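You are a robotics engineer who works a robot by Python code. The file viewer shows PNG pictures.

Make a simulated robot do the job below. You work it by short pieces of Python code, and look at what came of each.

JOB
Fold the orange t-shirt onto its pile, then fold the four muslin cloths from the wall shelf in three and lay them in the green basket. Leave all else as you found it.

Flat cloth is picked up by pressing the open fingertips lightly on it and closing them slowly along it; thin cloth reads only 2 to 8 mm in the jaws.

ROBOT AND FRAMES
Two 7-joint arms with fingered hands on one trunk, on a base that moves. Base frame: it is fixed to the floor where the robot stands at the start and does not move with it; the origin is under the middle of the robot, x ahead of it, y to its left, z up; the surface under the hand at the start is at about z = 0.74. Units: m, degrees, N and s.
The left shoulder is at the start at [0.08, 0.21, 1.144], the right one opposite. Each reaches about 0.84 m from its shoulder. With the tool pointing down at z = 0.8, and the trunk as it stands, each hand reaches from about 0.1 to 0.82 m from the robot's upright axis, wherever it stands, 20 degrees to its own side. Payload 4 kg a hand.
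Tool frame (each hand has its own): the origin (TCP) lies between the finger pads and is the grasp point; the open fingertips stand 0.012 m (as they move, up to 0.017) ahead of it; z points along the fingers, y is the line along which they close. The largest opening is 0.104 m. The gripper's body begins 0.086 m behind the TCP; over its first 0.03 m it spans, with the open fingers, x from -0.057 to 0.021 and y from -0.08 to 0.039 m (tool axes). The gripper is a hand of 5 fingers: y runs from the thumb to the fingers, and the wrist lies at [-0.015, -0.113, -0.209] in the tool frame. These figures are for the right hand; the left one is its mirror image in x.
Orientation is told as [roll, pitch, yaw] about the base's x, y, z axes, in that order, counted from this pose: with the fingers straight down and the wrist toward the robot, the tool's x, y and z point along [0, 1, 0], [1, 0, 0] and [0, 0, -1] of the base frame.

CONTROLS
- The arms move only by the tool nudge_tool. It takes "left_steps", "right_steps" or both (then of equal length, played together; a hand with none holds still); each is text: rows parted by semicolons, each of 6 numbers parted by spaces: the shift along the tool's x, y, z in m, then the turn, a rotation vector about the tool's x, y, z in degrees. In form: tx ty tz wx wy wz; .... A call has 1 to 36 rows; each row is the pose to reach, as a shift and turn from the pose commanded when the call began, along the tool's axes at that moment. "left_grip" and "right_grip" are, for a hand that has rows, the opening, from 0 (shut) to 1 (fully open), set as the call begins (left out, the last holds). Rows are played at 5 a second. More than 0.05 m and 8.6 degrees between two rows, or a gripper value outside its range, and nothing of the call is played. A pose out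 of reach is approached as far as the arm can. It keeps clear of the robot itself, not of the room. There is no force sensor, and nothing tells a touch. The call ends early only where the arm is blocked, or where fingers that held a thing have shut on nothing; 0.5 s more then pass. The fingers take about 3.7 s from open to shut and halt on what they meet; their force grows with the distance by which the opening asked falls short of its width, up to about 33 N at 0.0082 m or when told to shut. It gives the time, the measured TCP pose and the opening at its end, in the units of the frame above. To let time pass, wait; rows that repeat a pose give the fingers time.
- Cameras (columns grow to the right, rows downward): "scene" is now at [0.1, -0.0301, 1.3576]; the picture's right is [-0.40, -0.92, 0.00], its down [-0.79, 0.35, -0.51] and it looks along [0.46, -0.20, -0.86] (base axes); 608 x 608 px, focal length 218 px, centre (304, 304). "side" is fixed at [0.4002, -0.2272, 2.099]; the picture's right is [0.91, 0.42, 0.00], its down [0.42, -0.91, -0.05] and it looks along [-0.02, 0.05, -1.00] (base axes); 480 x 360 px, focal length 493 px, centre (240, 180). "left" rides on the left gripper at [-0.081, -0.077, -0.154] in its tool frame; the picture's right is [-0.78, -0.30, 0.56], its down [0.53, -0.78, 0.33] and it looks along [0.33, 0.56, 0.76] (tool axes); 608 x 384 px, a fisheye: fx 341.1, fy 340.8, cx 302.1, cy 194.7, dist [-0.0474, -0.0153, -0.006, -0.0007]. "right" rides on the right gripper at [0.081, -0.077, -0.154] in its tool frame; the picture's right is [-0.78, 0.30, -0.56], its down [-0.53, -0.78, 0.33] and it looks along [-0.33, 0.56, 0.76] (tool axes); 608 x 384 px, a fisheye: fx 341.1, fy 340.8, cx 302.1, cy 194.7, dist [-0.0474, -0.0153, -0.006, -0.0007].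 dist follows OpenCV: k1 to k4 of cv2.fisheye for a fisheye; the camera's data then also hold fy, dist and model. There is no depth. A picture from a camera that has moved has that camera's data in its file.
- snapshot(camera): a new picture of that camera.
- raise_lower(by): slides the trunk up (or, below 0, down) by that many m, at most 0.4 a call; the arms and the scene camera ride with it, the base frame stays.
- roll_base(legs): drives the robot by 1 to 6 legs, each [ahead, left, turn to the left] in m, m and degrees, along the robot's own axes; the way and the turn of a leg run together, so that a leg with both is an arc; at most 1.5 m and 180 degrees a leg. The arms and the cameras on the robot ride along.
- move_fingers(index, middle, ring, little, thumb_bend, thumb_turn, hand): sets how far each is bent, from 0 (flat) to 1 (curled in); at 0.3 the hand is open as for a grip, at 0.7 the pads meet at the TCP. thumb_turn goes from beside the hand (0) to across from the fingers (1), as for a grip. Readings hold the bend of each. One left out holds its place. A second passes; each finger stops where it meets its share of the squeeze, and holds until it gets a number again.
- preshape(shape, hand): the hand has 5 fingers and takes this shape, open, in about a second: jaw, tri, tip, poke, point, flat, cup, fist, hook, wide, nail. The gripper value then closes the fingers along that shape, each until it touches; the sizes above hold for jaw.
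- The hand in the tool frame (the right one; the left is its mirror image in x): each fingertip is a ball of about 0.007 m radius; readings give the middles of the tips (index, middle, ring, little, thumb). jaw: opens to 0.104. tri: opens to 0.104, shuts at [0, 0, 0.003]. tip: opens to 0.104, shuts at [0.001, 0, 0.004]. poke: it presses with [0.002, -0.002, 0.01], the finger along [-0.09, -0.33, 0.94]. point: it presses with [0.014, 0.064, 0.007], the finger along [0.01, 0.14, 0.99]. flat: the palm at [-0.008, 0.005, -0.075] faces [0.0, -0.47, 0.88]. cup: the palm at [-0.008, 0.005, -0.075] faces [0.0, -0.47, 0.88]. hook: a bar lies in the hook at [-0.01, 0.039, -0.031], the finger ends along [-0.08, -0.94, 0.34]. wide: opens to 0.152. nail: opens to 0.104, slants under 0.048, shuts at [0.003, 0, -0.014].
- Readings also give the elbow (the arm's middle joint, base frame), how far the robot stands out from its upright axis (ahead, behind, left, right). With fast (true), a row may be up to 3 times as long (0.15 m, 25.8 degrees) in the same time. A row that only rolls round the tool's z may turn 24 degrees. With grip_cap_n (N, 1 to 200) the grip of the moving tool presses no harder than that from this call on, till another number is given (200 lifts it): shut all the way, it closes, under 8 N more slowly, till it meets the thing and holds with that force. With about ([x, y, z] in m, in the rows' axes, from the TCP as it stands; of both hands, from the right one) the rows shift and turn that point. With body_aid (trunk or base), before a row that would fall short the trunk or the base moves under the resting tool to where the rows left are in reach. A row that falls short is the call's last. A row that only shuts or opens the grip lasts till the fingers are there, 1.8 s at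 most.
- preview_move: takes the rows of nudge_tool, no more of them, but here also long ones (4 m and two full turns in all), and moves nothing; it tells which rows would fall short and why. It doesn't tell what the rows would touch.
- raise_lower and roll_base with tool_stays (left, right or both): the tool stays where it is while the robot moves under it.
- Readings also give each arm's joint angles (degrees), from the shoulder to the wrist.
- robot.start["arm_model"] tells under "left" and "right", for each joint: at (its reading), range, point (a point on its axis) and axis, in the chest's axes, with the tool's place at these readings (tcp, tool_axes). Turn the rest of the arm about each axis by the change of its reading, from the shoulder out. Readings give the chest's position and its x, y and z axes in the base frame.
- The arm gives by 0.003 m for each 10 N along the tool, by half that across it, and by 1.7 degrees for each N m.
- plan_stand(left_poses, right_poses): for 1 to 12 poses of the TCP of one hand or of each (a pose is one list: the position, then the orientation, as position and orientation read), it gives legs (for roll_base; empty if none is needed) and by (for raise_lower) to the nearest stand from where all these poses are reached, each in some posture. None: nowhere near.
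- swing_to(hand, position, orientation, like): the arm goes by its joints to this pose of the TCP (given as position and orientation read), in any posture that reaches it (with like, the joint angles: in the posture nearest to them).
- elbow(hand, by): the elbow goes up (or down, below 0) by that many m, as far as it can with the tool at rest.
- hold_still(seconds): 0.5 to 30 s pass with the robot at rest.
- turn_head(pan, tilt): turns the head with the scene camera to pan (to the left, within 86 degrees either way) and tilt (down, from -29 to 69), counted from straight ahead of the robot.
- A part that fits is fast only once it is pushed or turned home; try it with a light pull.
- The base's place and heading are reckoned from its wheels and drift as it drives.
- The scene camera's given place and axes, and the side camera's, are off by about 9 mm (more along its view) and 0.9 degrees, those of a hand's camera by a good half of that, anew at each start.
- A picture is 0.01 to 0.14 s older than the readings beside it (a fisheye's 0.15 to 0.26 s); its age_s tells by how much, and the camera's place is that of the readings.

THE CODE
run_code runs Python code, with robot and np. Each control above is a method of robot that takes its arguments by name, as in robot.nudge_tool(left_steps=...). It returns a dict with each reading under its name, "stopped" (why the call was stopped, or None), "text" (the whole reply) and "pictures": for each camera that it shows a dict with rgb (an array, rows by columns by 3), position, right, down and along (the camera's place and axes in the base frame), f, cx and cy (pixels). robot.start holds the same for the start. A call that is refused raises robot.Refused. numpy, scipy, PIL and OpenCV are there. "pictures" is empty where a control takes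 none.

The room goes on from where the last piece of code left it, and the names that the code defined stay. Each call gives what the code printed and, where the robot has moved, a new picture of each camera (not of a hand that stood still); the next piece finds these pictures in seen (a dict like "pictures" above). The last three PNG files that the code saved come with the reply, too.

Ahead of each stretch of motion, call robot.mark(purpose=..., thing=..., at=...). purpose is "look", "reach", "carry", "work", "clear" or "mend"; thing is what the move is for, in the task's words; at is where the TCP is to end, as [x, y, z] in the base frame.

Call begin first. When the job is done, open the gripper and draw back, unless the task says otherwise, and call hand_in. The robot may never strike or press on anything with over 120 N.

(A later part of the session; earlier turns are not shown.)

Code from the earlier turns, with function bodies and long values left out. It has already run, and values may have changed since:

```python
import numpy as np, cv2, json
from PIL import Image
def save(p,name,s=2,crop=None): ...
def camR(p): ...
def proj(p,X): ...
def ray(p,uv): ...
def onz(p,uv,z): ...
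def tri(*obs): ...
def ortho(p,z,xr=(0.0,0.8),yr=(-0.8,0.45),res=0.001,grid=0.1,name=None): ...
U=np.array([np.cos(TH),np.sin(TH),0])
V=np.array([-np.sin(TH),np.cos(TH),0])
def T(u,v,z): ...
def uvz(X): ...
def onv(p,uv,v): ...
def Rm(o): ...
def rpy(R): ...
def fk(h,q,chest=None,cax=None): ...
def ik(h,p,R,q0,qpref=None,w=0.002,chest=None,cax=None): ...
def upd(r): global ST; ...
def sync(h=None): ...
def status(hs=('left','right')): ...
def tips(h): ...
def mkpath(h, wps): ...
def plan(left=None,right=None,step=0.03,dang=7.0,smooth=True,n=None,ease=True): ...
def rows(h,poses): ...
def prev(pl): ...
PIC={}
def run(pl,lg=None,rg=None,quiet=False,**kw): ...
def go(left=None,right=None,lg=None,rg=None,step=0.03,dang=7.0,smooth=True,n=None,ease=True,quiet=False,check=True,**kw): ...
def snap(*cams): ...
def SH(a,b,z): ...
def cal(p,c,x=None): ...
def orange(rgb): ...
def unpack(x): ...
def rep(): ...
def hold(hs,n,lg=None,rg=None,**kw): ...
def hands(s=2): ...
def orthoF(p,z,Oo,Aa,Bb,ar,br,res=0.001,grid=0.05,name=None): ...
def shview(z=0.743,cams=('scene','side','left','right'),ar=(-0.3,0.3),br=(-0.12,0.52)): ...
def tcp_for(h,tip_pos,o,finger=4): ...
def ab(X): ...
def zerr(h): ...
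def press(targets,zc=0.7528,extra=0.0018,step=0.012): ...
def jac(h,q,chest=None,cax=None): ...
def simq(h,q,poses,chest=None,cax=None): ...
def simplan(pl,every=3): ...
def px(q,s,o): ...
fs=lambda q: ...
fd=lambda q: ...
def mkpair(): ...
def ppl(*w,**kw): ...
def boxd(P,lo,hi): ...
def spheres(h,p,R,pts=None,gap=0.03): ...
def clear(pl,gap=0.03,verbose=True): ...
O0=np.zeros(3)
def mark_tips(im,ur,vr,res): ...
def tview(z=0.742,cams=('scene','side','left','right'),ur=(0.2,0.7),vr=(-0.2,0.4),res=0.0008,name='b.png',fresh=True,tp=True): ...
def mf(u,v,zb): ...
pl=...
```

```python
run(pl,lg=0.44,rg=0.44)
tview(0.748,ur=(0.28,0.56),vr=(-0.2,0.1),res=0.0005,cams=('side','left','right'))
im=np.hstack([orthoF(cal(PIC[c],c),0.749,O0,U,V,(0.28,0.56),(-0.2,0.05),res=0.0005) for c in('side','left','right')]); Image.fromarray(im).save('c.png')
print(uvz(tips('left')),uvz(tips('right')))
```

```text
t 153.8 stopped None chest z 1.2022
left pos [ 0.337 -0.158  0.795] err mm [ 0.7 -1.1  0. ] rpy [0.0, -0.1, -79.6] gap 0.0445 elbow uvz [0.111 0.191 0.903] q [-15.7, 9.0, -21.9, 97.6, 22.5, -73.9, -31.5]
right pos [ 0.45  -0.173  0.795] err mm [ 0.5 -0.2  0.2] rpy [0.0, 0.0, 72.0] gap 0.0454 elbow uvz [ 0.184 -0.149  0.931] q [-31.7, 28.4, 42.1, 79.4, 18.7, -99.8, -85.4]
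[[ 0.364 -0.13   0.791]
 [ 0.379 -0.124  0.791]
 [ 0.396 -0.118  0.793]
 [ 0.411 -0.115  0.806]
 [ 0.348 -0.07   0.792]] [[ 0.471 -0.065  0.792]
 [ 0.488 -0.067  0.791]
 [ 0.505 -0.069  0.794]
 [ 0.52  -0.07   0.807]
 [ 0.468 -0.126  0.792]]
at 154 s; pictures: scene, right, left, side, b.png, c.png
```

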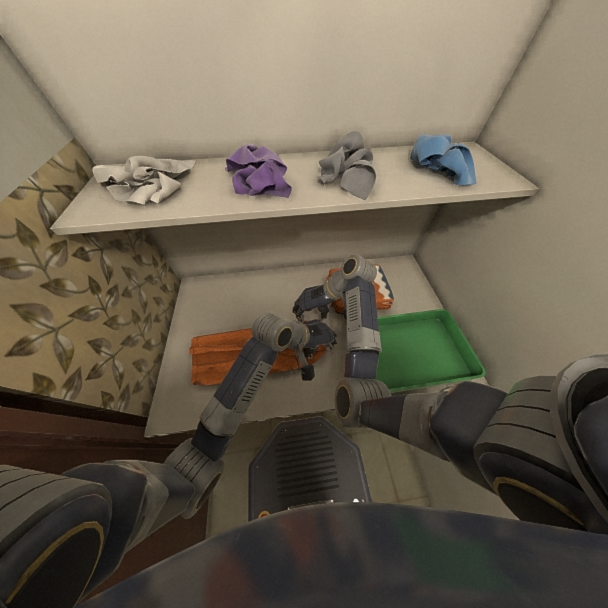

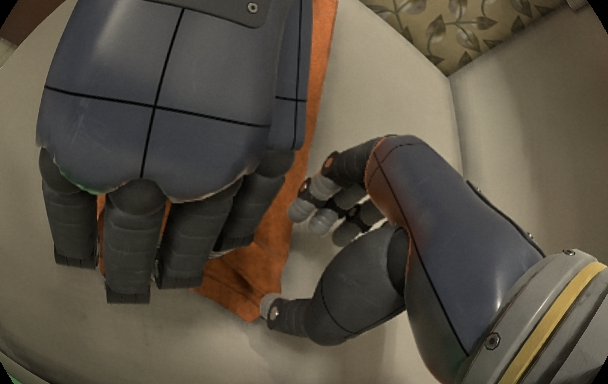

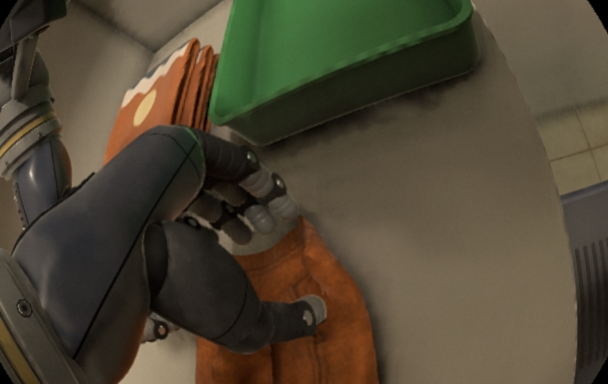

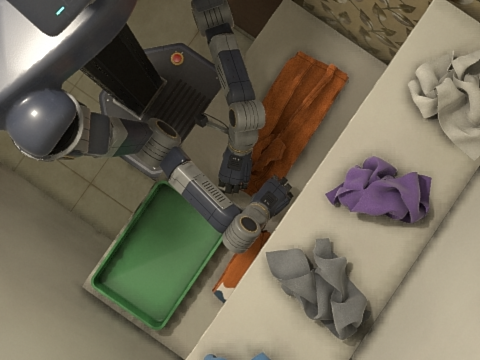

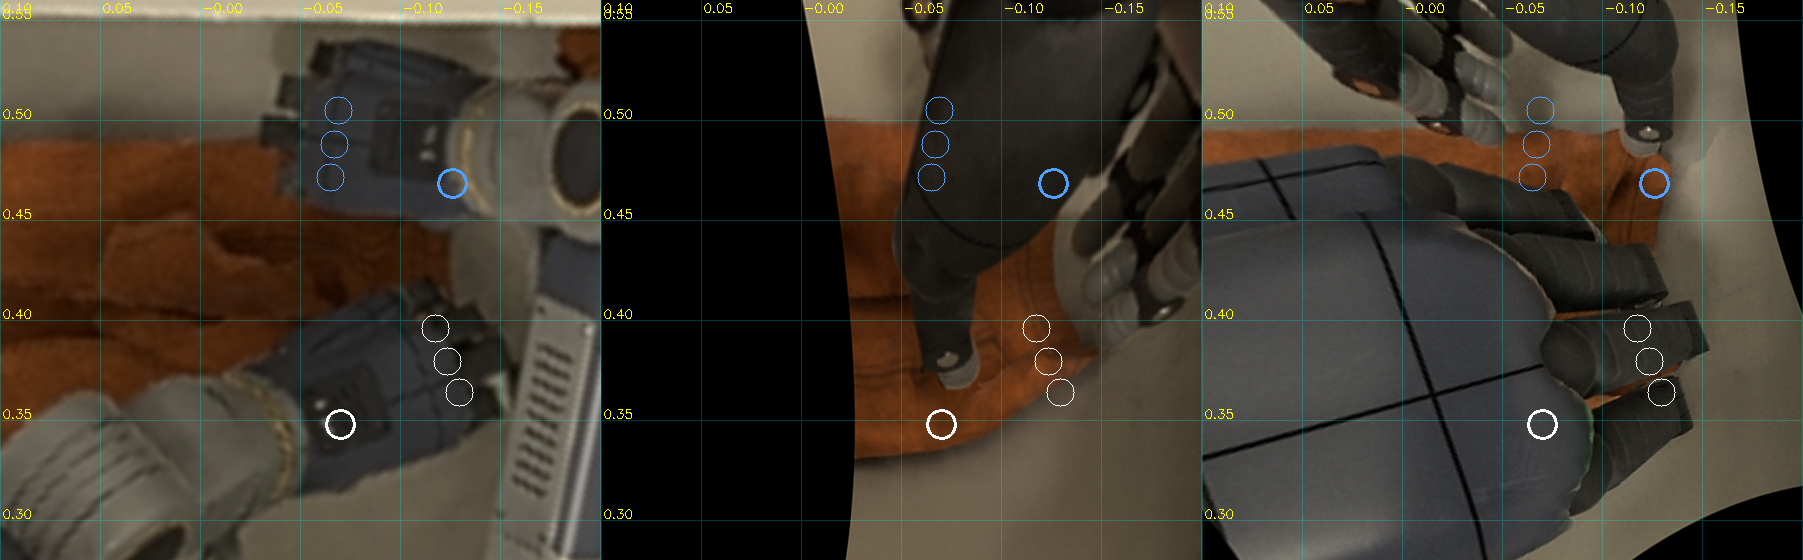

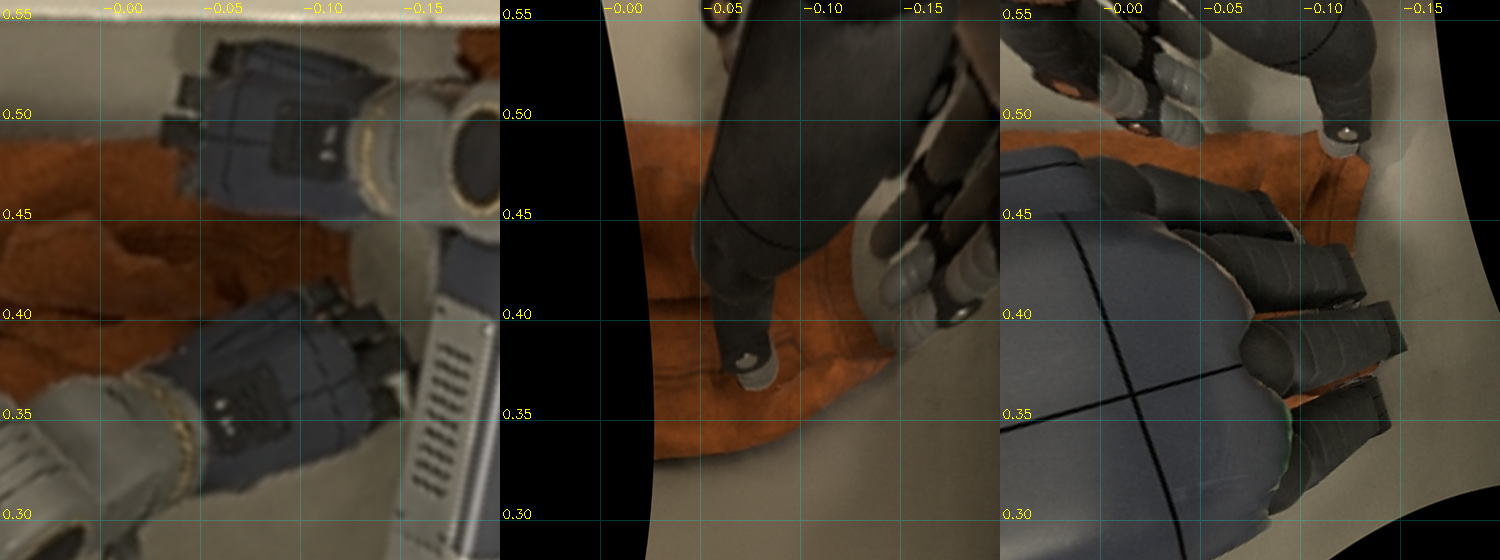

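```python
robot.mark(purpose="work",thing="orange t-shirt, fold in half",at=list(T(0.362,-0.15,0.85)))
press({'left':T(0.362,-0.106,0),'right':T(0.471,-0.103,0)},zc=0.7535); rep(); hold(('left','right'),1,0,0); rep()
pl=plan(left=[(T(0.362,-0.114,0.79),None),(T(0.361,-0.155,0.85),None)],right=[(T(0.471,-0.111,0.79),None),(T(0.472,-0.152,0.85),(0,0,68))],step=0.018)
c=clear(pl,0.01)
if c>0.004 and prev(pl): run(pl)
tview(0.747,ur=(0.25,0.6),vr=(-0.2,0.35),res=0.0007); hands()
```

```text
left cmd z 0.7517 z 0.7539 rpy [0.1, -0.1, -79.7] tipz tool [  4.1   4.    1.7 -11.4   2.8] tip y [ 30.5  30.3  30.3  33.2 -31.9] bottom [0.7428, 0.743, 0.7453, 0.7584, 0.744] gap 0.0457
   right cmd z 0.7515 z 0.7542 rpy [-0.2, -0.4, 72.0] tipz tool [  3.6   4.4   0.7 -12.1   3.2] tip y [ 29.5  29.8  30.2  32.  -31.2] bottom [0.7438, 0.743, 0.7468, 0.7597, 0.7438] gap 0.0457
   left cmd z 0.7517 z 0.7537 rpy [0.2, -0.2, -79.7] tipz tool [  2.6   3.4   0.2 -11.5   1.7] tip y [ -1.1  -1.2   0.3   2.3 -16.1] bottom [0.7441, 0.7433, 0.7466, 0.7584, 0.7449] gap 0.0
   right cmd z 0.7515 z 0.7539 rpy [-0.1, -0.4, 72.1] tipz tool [  3.4   3.3   1.3 -11.5  -3.2] tip y [23.2 15.  17.3 18.5 10.5] bottom [0.7437, 0.7437, 0.7458, 0.7586, 0.7502] gap 0.0121
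left end q [-23.  22. -25.  95.  22. -79. -18.] joint margin 36 (j6,row 7)
right end q [ -25.   33.   44.   86.   16. -111.  -86.] joint margin 4 (j6,row 7)
{'shelf': (0.048, 'right', 'wrist', 7), 'pile': (0.026, 'right', 'thumb', 0), 'self': (0.005, 'cam', 'forearm', 7)}
preview 8 rows: every row is in reach
t 160.8 stopped None chest z 1.2021
left pos [ 0.331 -0.215  0.85 ] err mm [ 1.1 -1.3 -0.5] rpy [0.0, -0.1, -79.7] gap 0.0 elbow uvz [0.169 0.163 0.916] q [-23.1, 21.3, -24.7, 95.5, 21.3, -79.3, -18.0]
right pos [ 0.44  -0.229  0.85 ] err mm [ 0.2  0.5 -0.2] rpy [-0.1, 0.1, 68.2] gap 0.0119 elbow uvz [ 0.208 -0.153  0.941] q [-25.5, 32.2, 44.0, 87.2, 16.4, -111.6, -85.7]
at 162 s; pictures: scene, right, left, side, b.png, a.png
```

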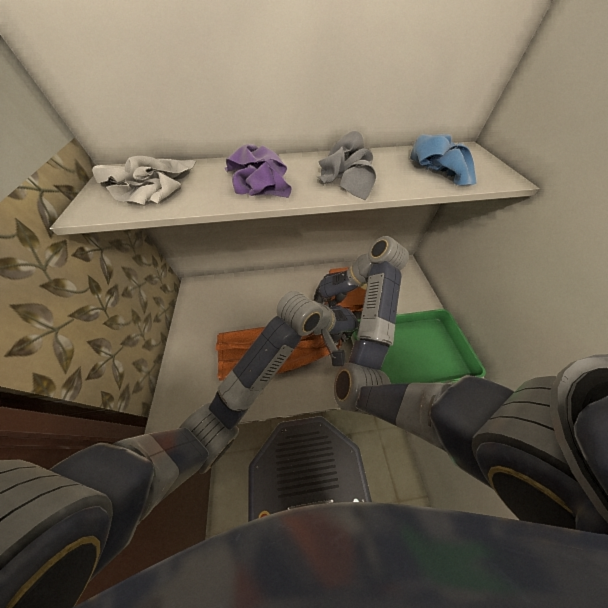

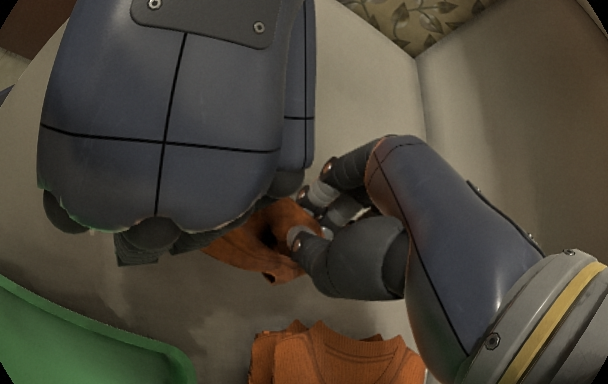

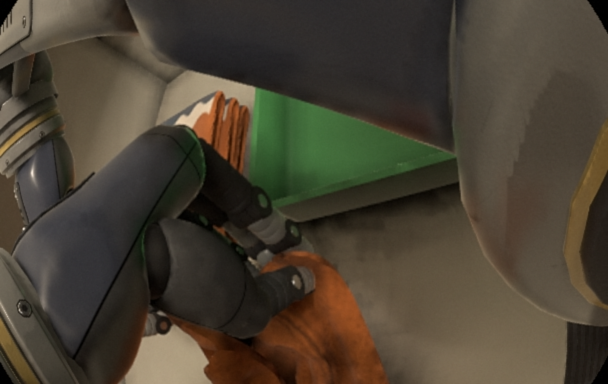

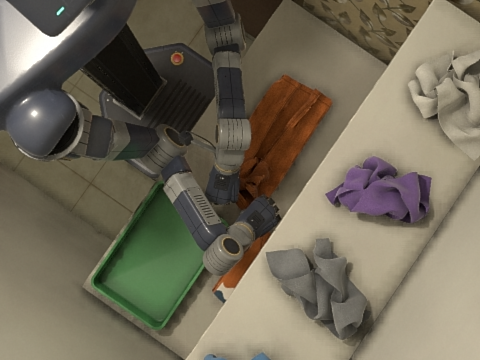

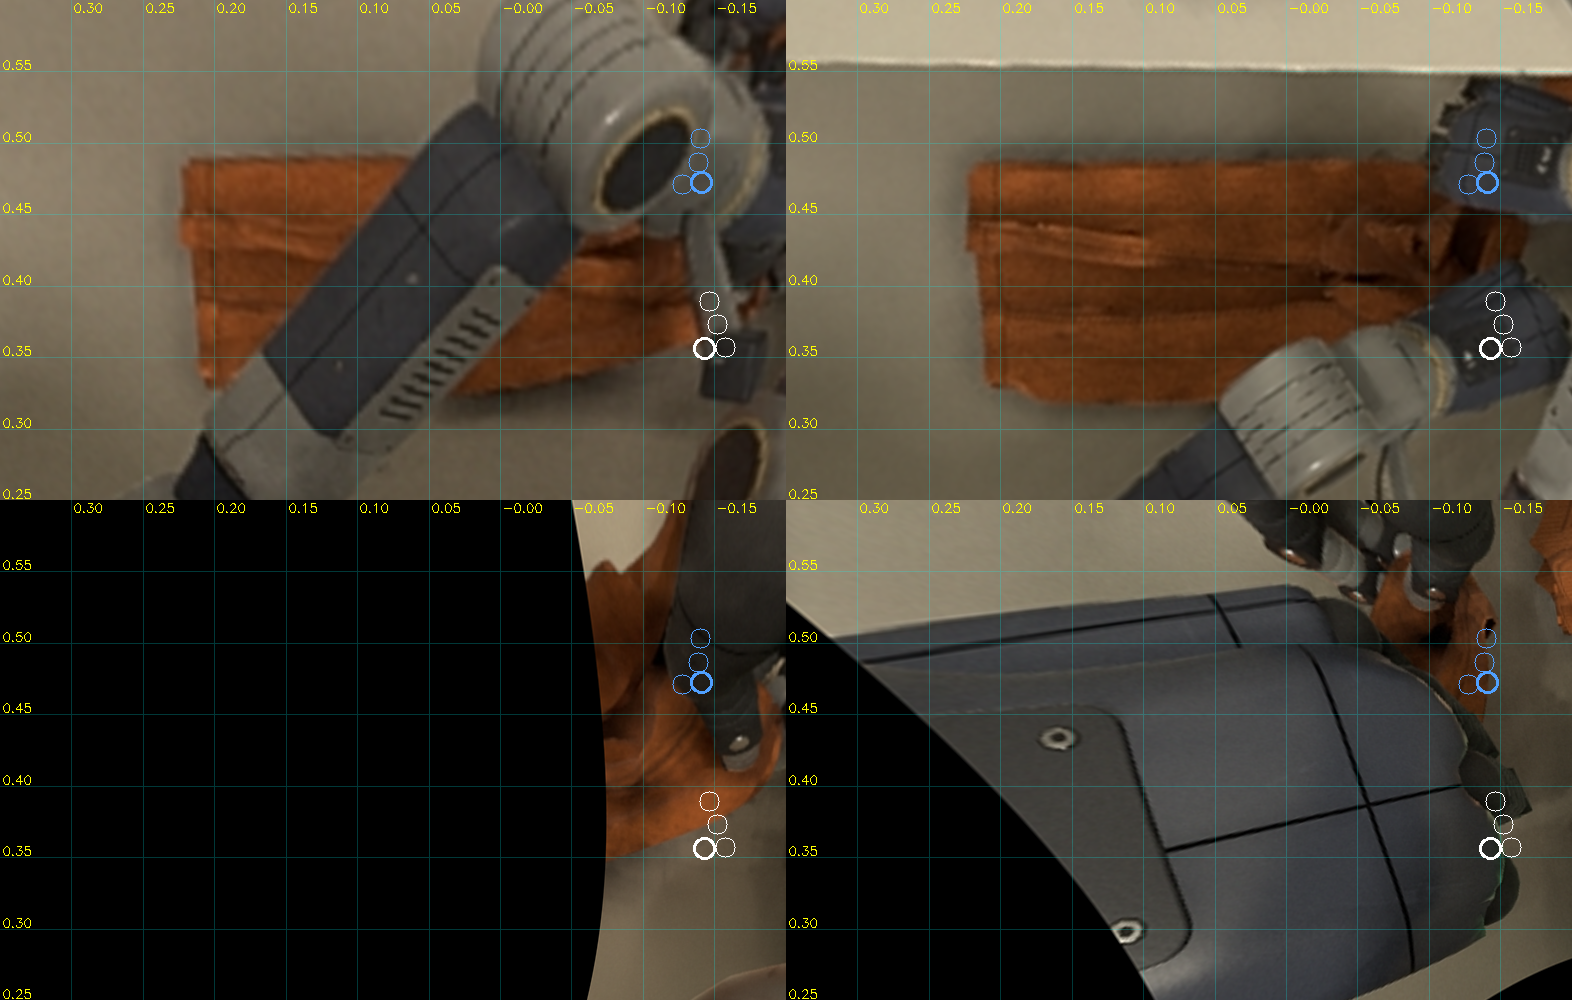

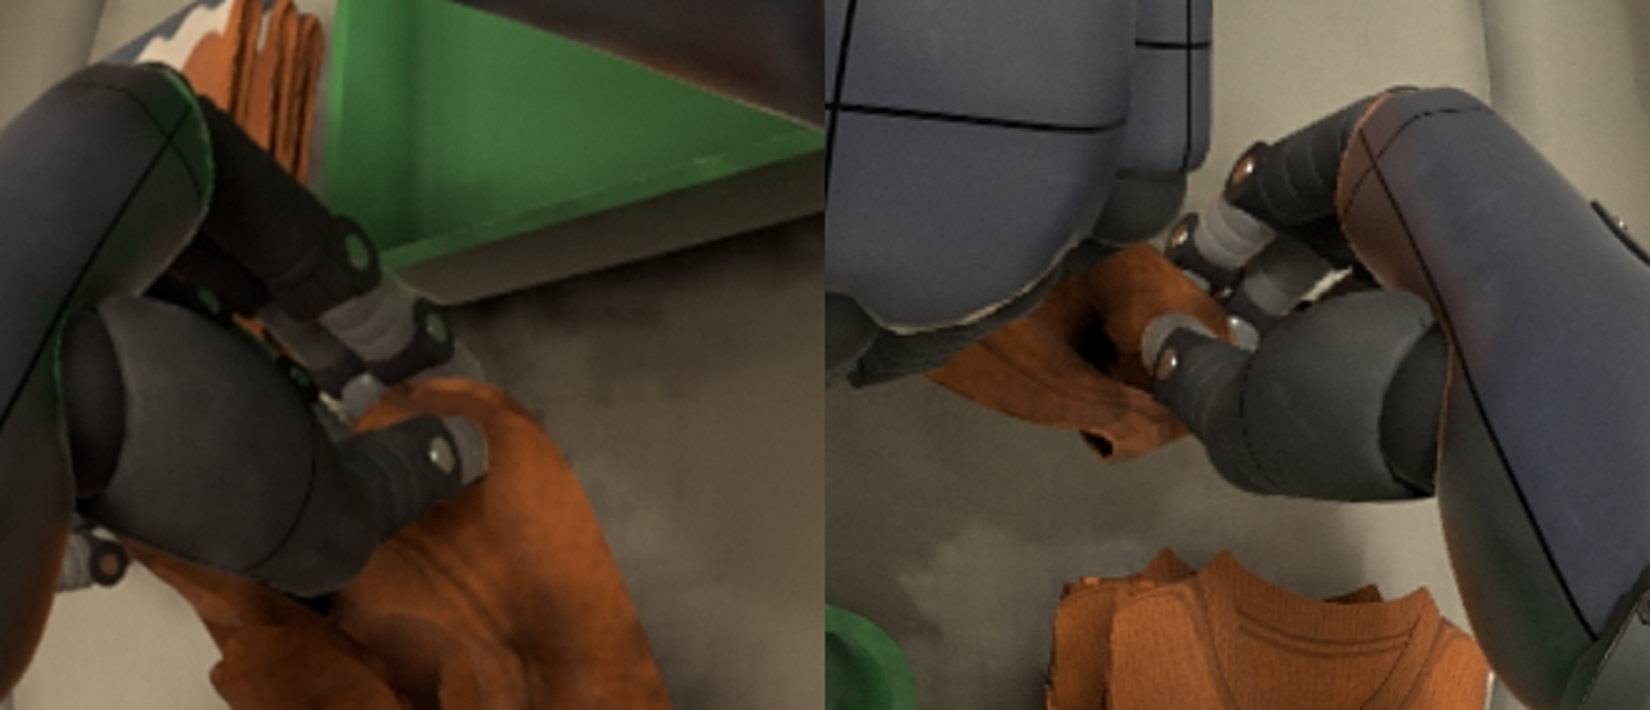

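```python
robot.mark(purpose="work",thing="orange t-shirt, fold in half",at=list(T(0.356,0.18,0.774)))
pl=plan(left=[(T(0.36,-0.07,0.875),None),(T(0.358,0.02,0.885),(0,0,-82)),(T(0.357,0.11,0.85),(0,0,-84)),(T(0.355,0.162,0.805),(0,0,-84)),(T(0.354,0.18,0.775),None)],
        right=[(T(0.471,-0.072,0.875),(0,0,66)),(T(0.47,0.014,0.885),(0,0,68)),(T(0.469,0.10,0.85),(0,0,70)),(T(0.468,0.153,0.805),(0,0,70)),(T(0.467,0.171,0.775),None)],step=0.022)
c=clear(pl,0.01)
if c>0.004 and prev(pl): run(pl)
tview(0.75,ur=(0.25,0.6),vr=(-0.15,0.3),res=0.0006); hands()
```

```text
left end q [  19.    1.    3.  101.   38. -103.  -87.] joint margin 8 (j6,row 14)
right end q [-53.  43.  35.  51.   8. -68. -60.] joint margin 4 (j6,row 0)
{'Lwall': (0.044, 'left', 'wrist', 19), 'shelf': (0.022, 'right', 'wrist', 9), 'self': (0.01, 'hand', 'forearm', 0)}
preview 20 rows: every row is in reach
t 167.1 stopped None chest z 1.2032
left pos [0.38  0.118 0.775] err mm [ 0.3 -0.2 -0.1] rpy [-0.1, 0.0, -83.9] gap 0.0 elbow uvz [0.068 0.185 0.903] q [18.5, 0.8, 3.4, 101.2, 37.8, -103.1, -87.3]
right pos [0.49  0.091 0.775] err mm [ 0.7  0.9 -0.2] rpy [-0.3, 0.0, 70.1] gap 0.0119 elbow uvz [ 0.186 -0.069  0.972] q [-53.2, 42.7, 34.9, 51.8, 8.5, -67.9, -60.2]
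at 167 s; pictures: scene, right, left, side, b.png, a.png
```

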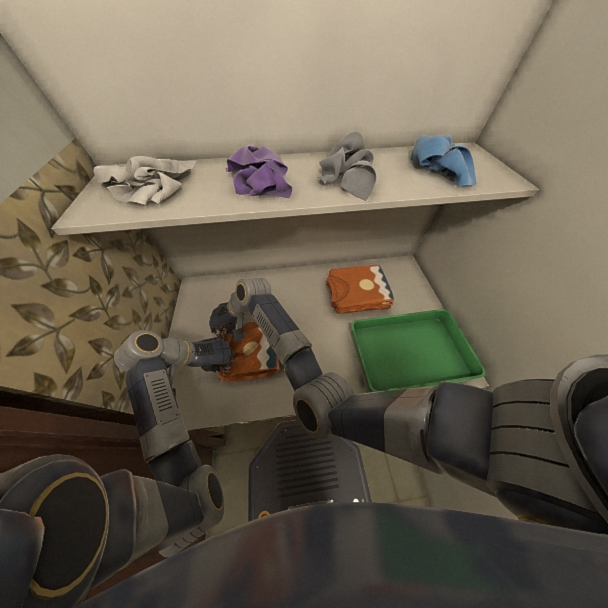

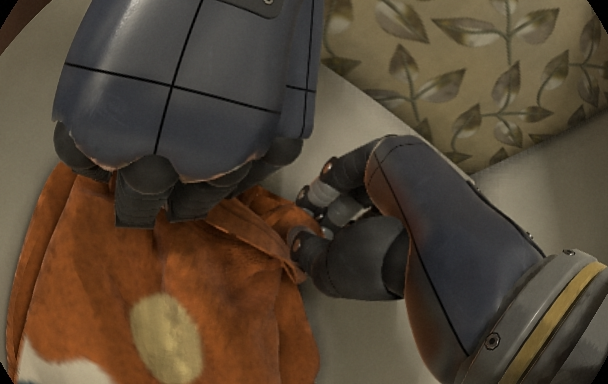

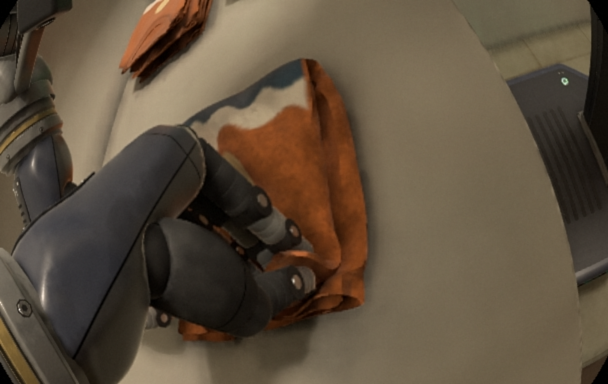

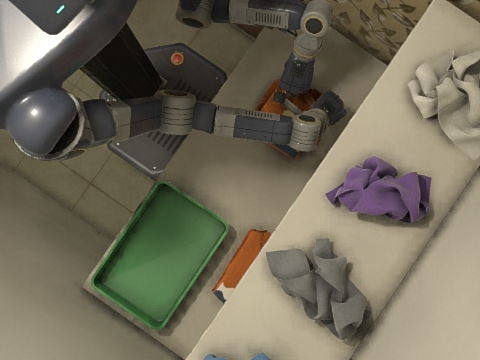

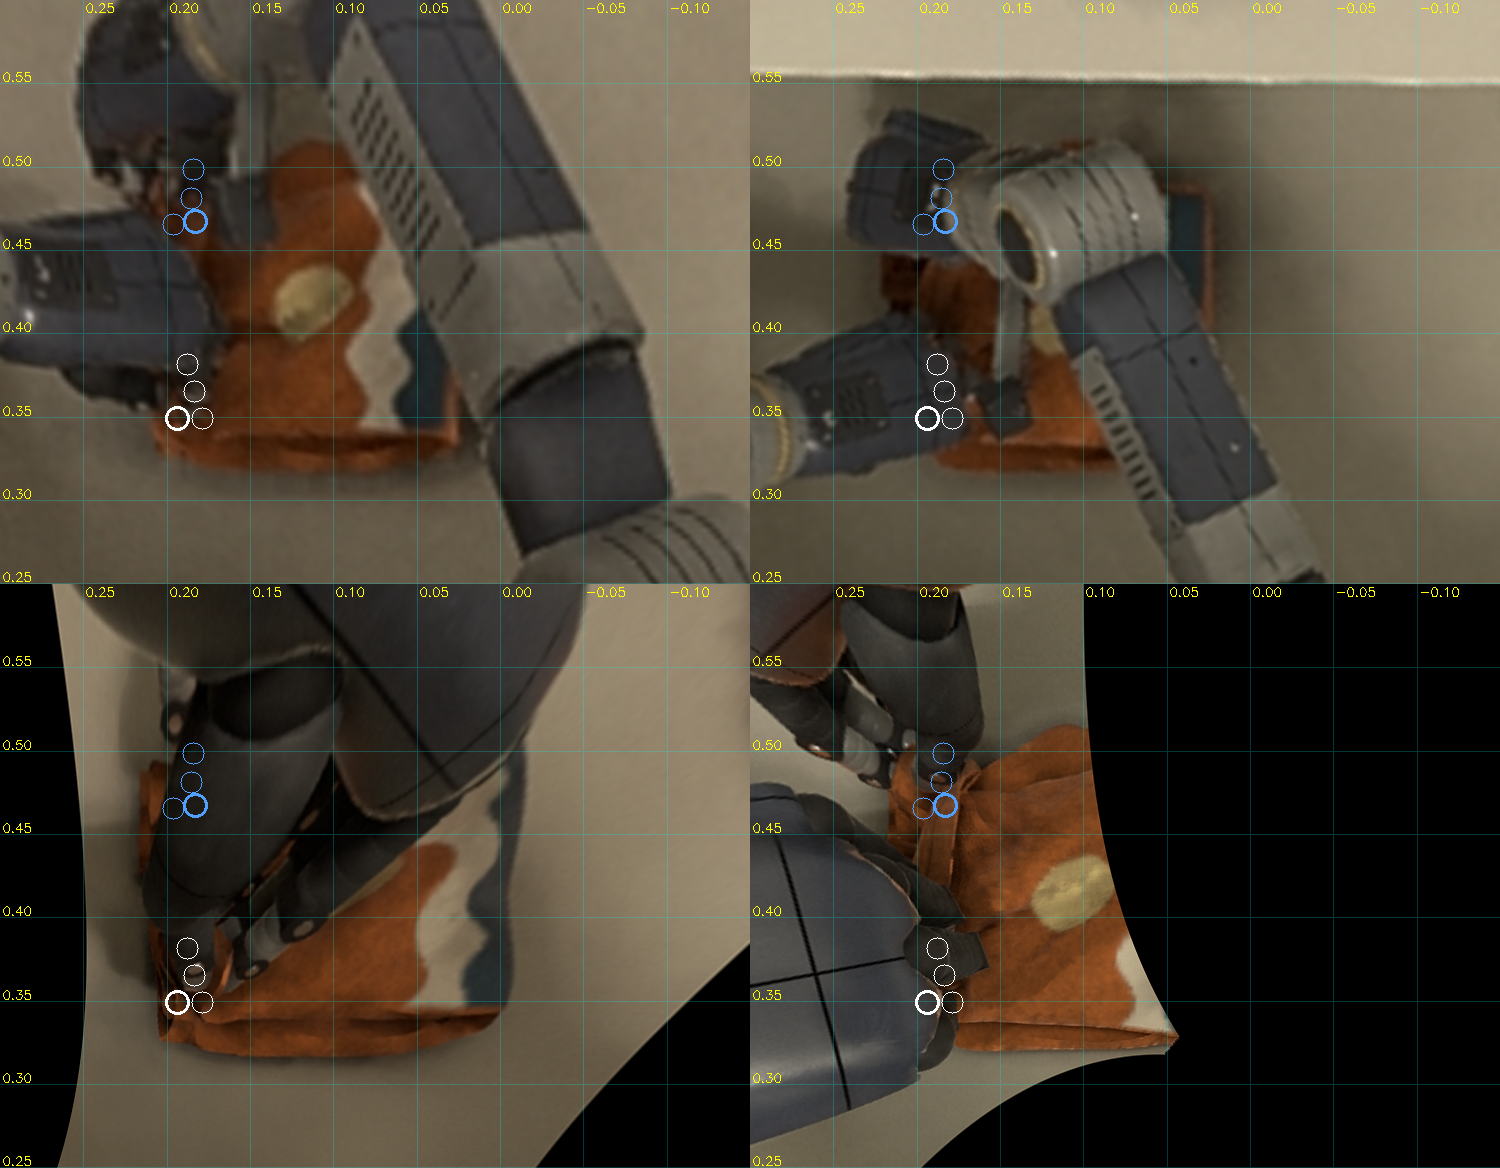

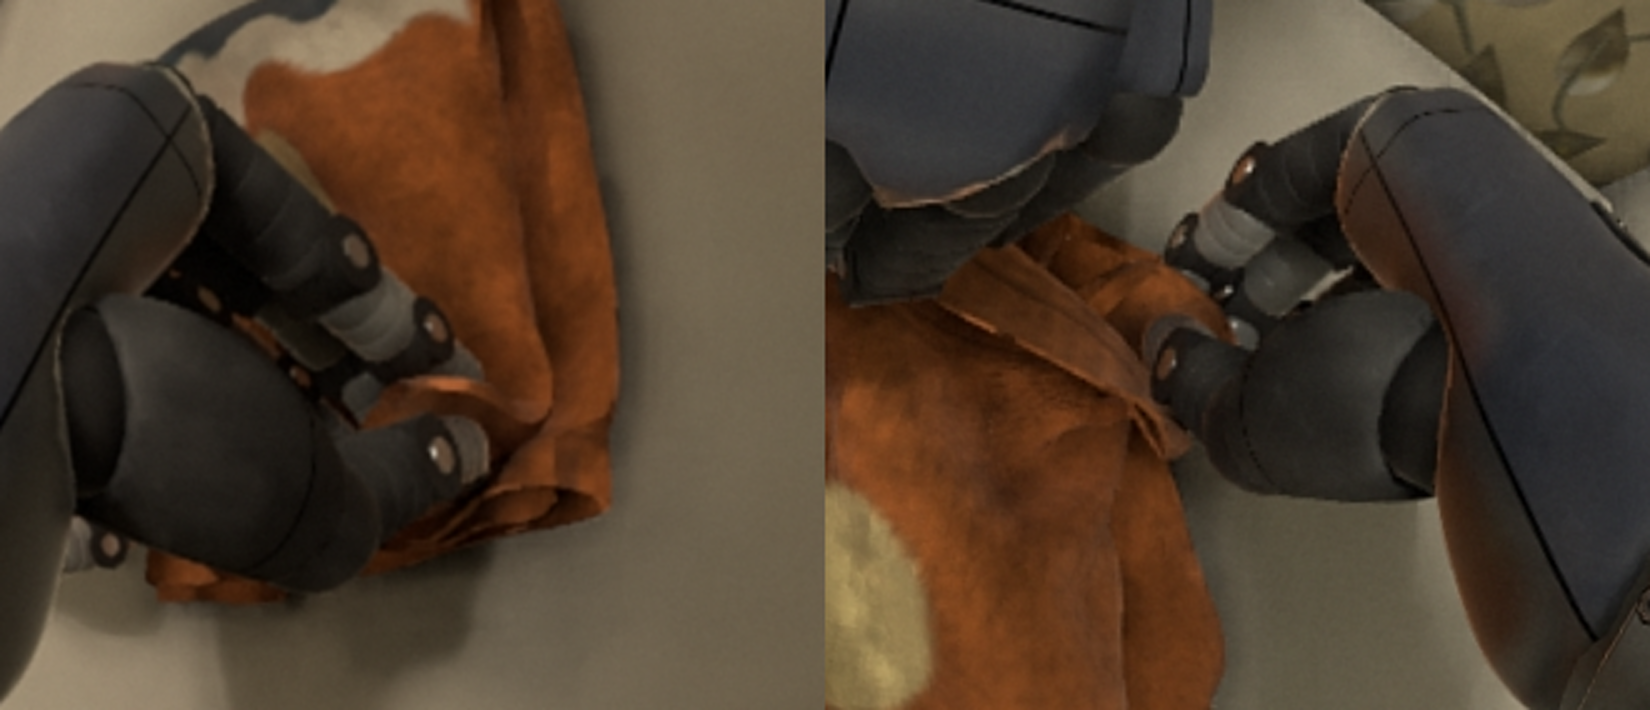

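```python
robot.mark(purpose="clear",thing="orange t-shirt, collar end",at=list(T(0.354,0.186,0.815)))
hold(('left','right'),1,0.44,0.5)
go(left=[(T(0.354,0.187,0.818),None)],right=[(T(0.467,0.182,0.818),None)],step=0.02,check=False,quiet=True)
robot.mark(purpose="reach",thing="orange t-shirt, fold end of the packet",at=list(T(0.345,0.04,0.82)))
pl=plan(left=[(T(0.335,0.07,0.83),(0,0,-88))],right=[(T(0.48,-0.04,0.835),(0,0,76))],step=0.03)
c=clear(pl,0.05)
if c>0.004 and prev(pl): run(pl)
tview(0.755,ur=(0.25,0.6),vr=(-0.1,0.3),res=0.0006); save(PIC['right'],'a.png',2.5)
```

```text
left end q [   6.   -1.   -8.  114.   36. -101.  -65.] joint margin 5 (j6,row 0)
right end q [ -35.   35.   39.   78.   16. -102.  -81.] joint margin 13 (j6,row 8)
{'Lwall': (0.047, 'left', 'wrist', 0), 'self': (0.029, 'hand', 'thumb', 0)}
preview 9 rows: every row is in reach
t 172.1 stopped None chest z 1.2021
left pos [0.342 0.012 0.83 ] err mm [ 0.1 -1.   0.3] rpy [-0.1, 0.1, -87.9] gap 0.0466 elbow uvz [0.059 0.192 0.902] q [6.0, -0.7, -7.8, 114.2, 36.3, -100.8, -65.1]
right pos [ 0.467 -0.121  0.834] err mm [ 0.1 -0.4 -0.6] rpy [0.1, -0.2, 75.7] gap 0.0524 elbow uvz [ 0.201 -0.126  0.947] q [-36.1, 34.8, 39.7, 78.4, 16.0, -102.1, -80.6]
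at 172 s; pictures: scene, right, left, side, b.png, a.png
```

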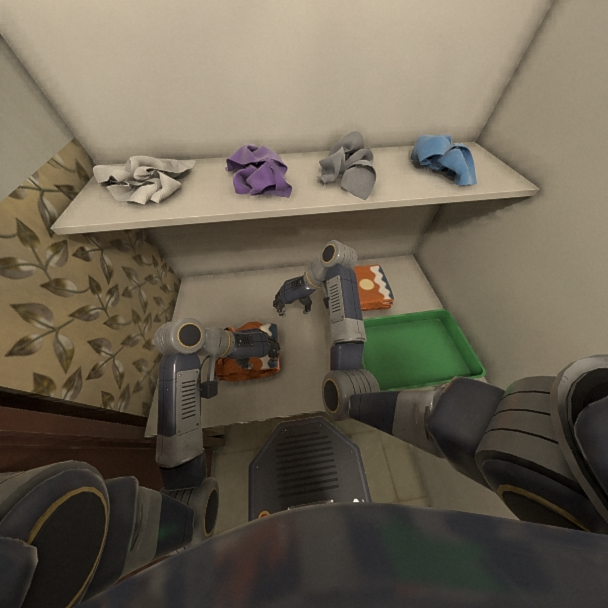

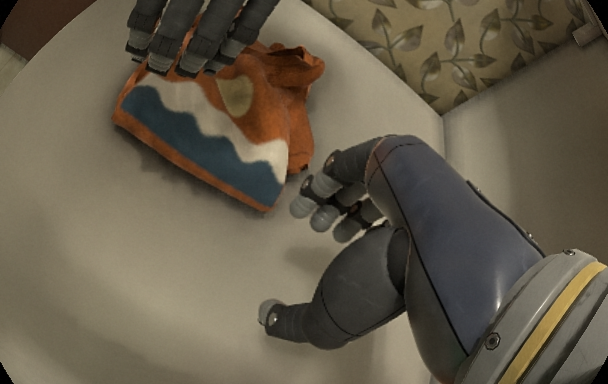

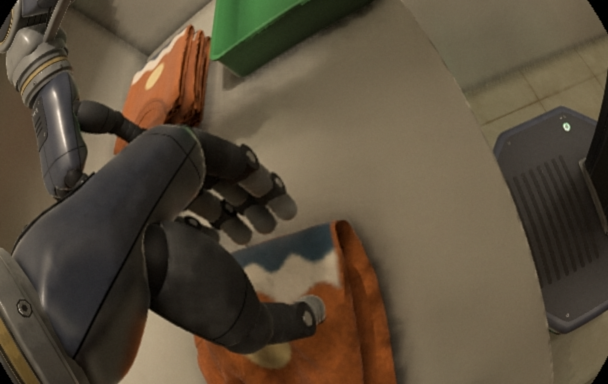

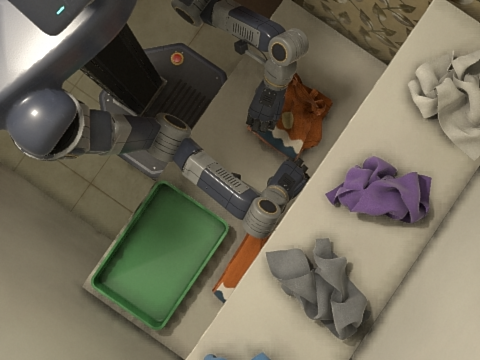

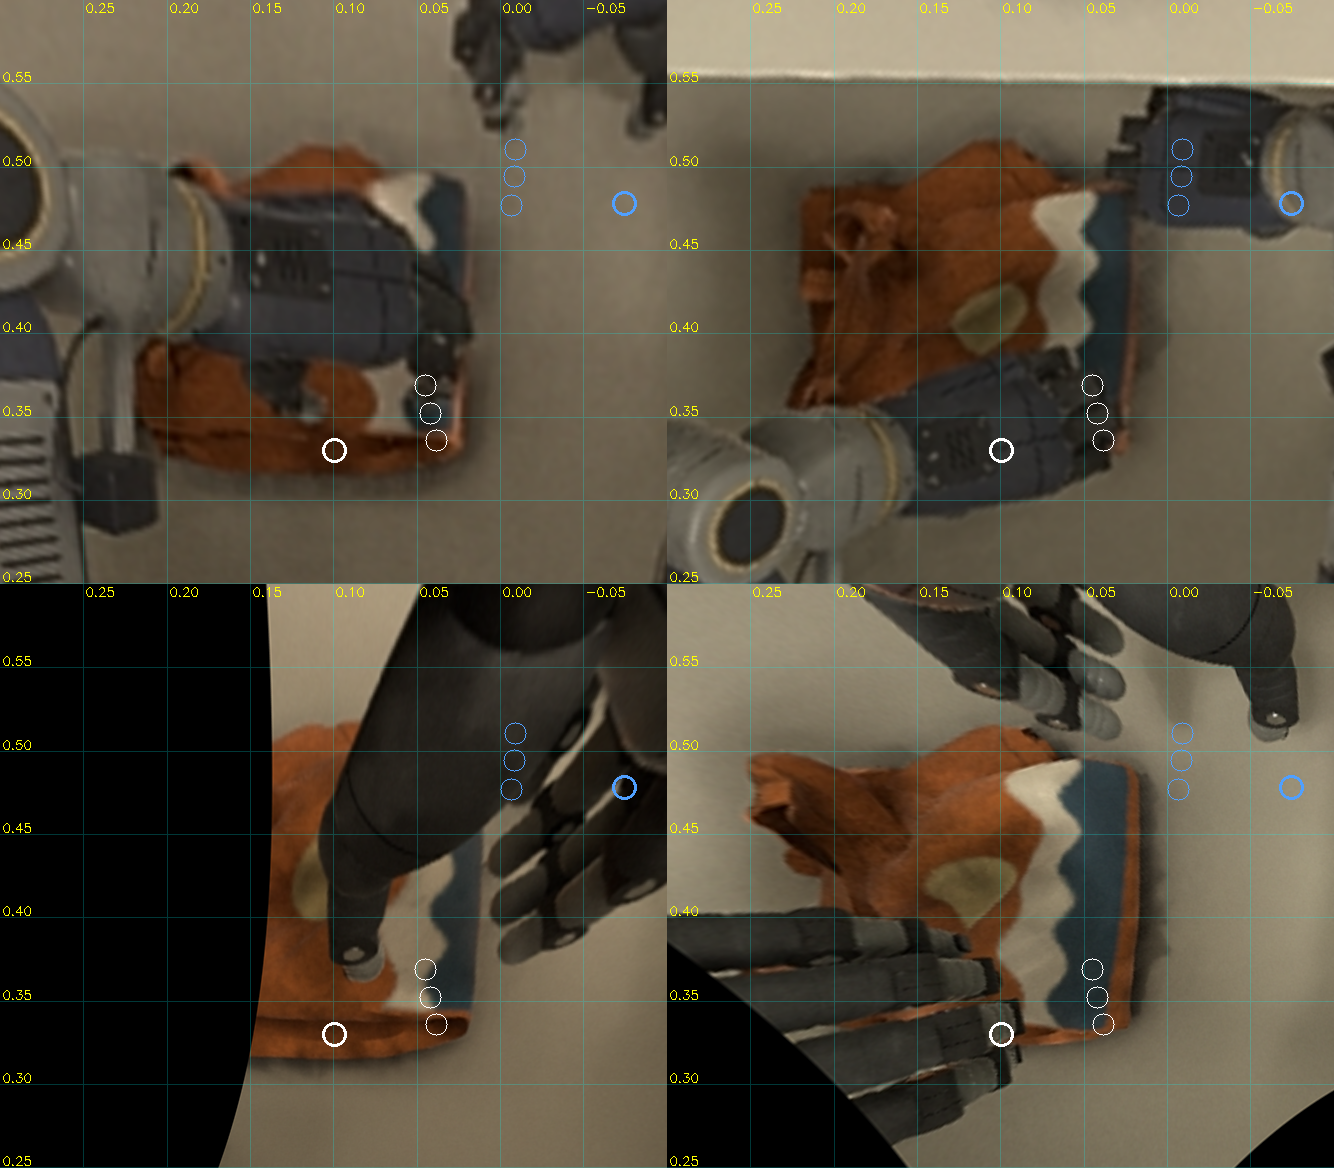

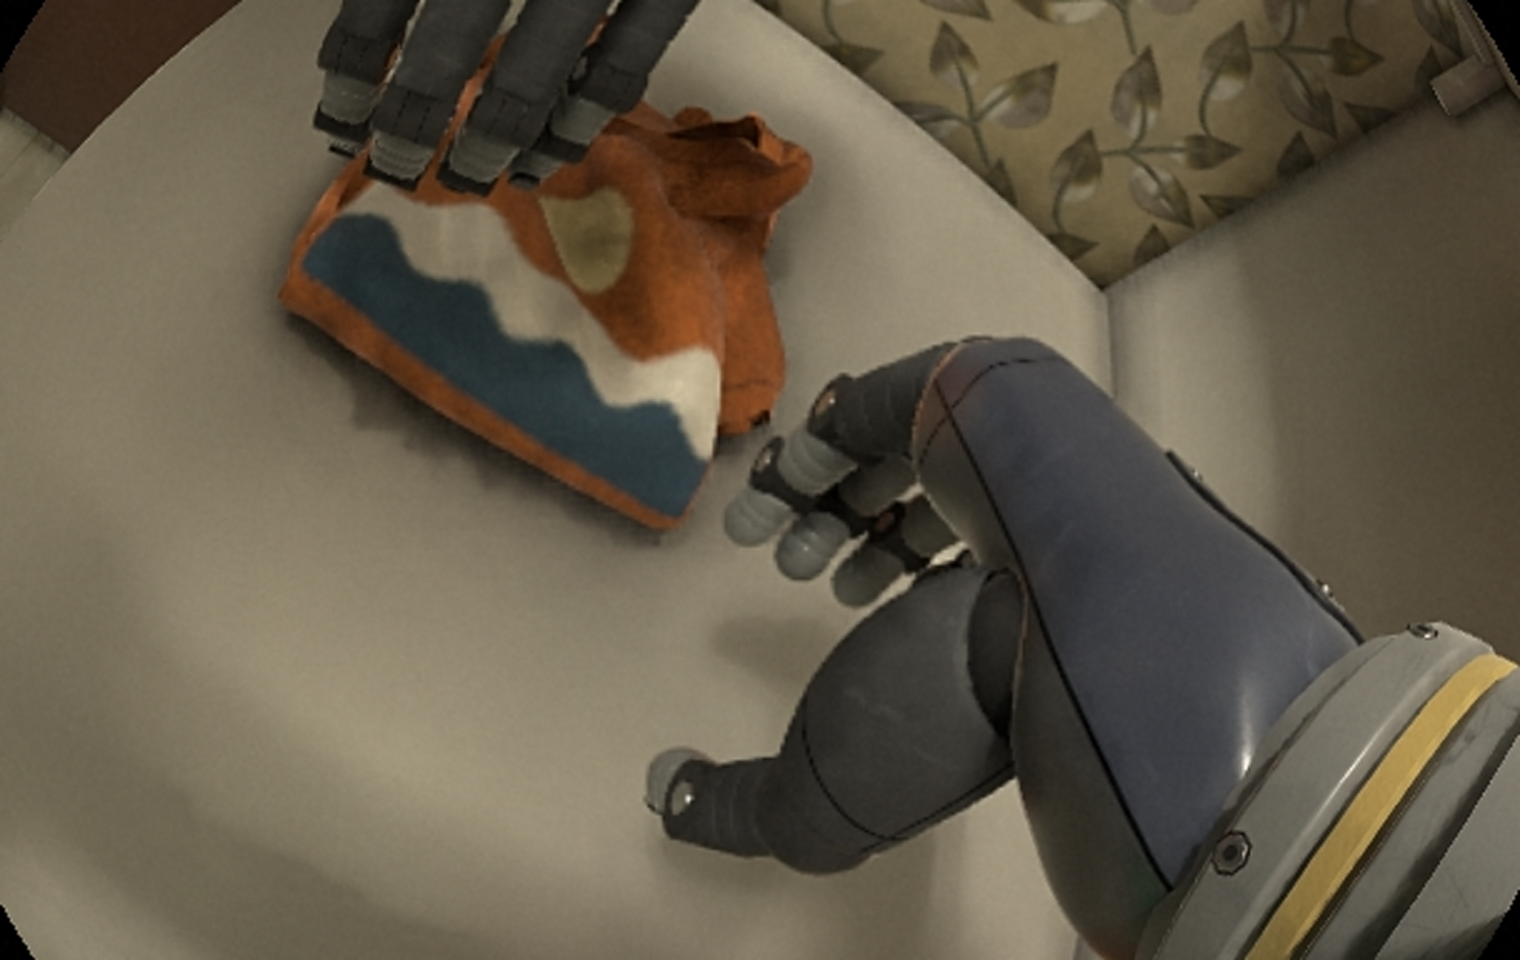

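```python
oL=(0,5,-92); oR=(0,-5,76)
pl=plan(left=[(T(0.352,0.043,0.80),oL),(T(0.352,0.043,0.757),oL)],right=[(T(0.464,0.040,0.803),oR),(T(0.464,0.040,0.757),oR)],step=0.018)
c=clear(pl,0.05)
if c>0.004 and prev(pl): run(pl,lg=0.5,rg=0.5); rep()
print(uvz(tips('left')),uvz(tips('right'))); hands()
```

```text
left end q [  1.   1. -12.  99.  30. -89. -68.] joint margin 15 (j6,row 0)
right end q [-45.  30.  42.  66.  22. -83. -82.] joint margin 14 (j6,row 0)
{'self': (0.022, 'hand', 'thumb', 8)}
preview 9 rows: every row is in reach
t 174.3 stopped None chest z 1.2028
left pos [ 0.354 -0.018  0.757] err mm [ 0.2 -1.2  0.4] rpy [0.0, 5.2, -91.9] gap 0.0509 elbow uvz [0.067 0.195 0.903] q [1.2, 1.0, -12.5, 99.5, 30.0, -88.9, -68.2]
right pos [ 0.465 -0.039  0.758] err mm [0.7 0.1 0.9] rpy [-0.1, -5.2, 76.0] gap 0.0522 elbow uvz [ 0.169 -0.123  0.936] q [-44.6, 30.2, 41.4, 66.8, 22.2, -82.6, -81.5]
   left cmd z 0.7570 z 0.7574 rpy [0.0, 5.2, -91.9] tipz tool [  3.9   4.   -0.8 -12.1   3.5] tip y [ 33.3  33.4  33.1  35.1 -33.4] bottom [0.7435, 0.7434, 0.7482, 0.7593, 0.7499] gap 0.0509
   right cmd z 0.7570 z 0.7579 rpy [-0.1, -5.2, 76.0] tipz tool [  4.1   4.2   1.6 -12.5   2.4] tip y [ 32.9  32.5  33.2  36.2 -34.3] bottom [0.7498, 0.7497, 0.7524, 0.7667, 0.7454] gap 0.0522
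[[0.351 0.009 0.75 ]
 [0.368 0.011 0.75 ]
 [0.384 0.013 0.755]
 [0.4   0.012 0.766]
 [0.347 0.075 0.757]] [[0.461 0.074 0.757]
 [0.478 0.072 0.757]
 [0.495 0.071 0.759]
 [0.51  0.072 0.774]
 [0.462 0.006 0.752]]
at 175 s; pictures: scene, right, left, side, a.png
```

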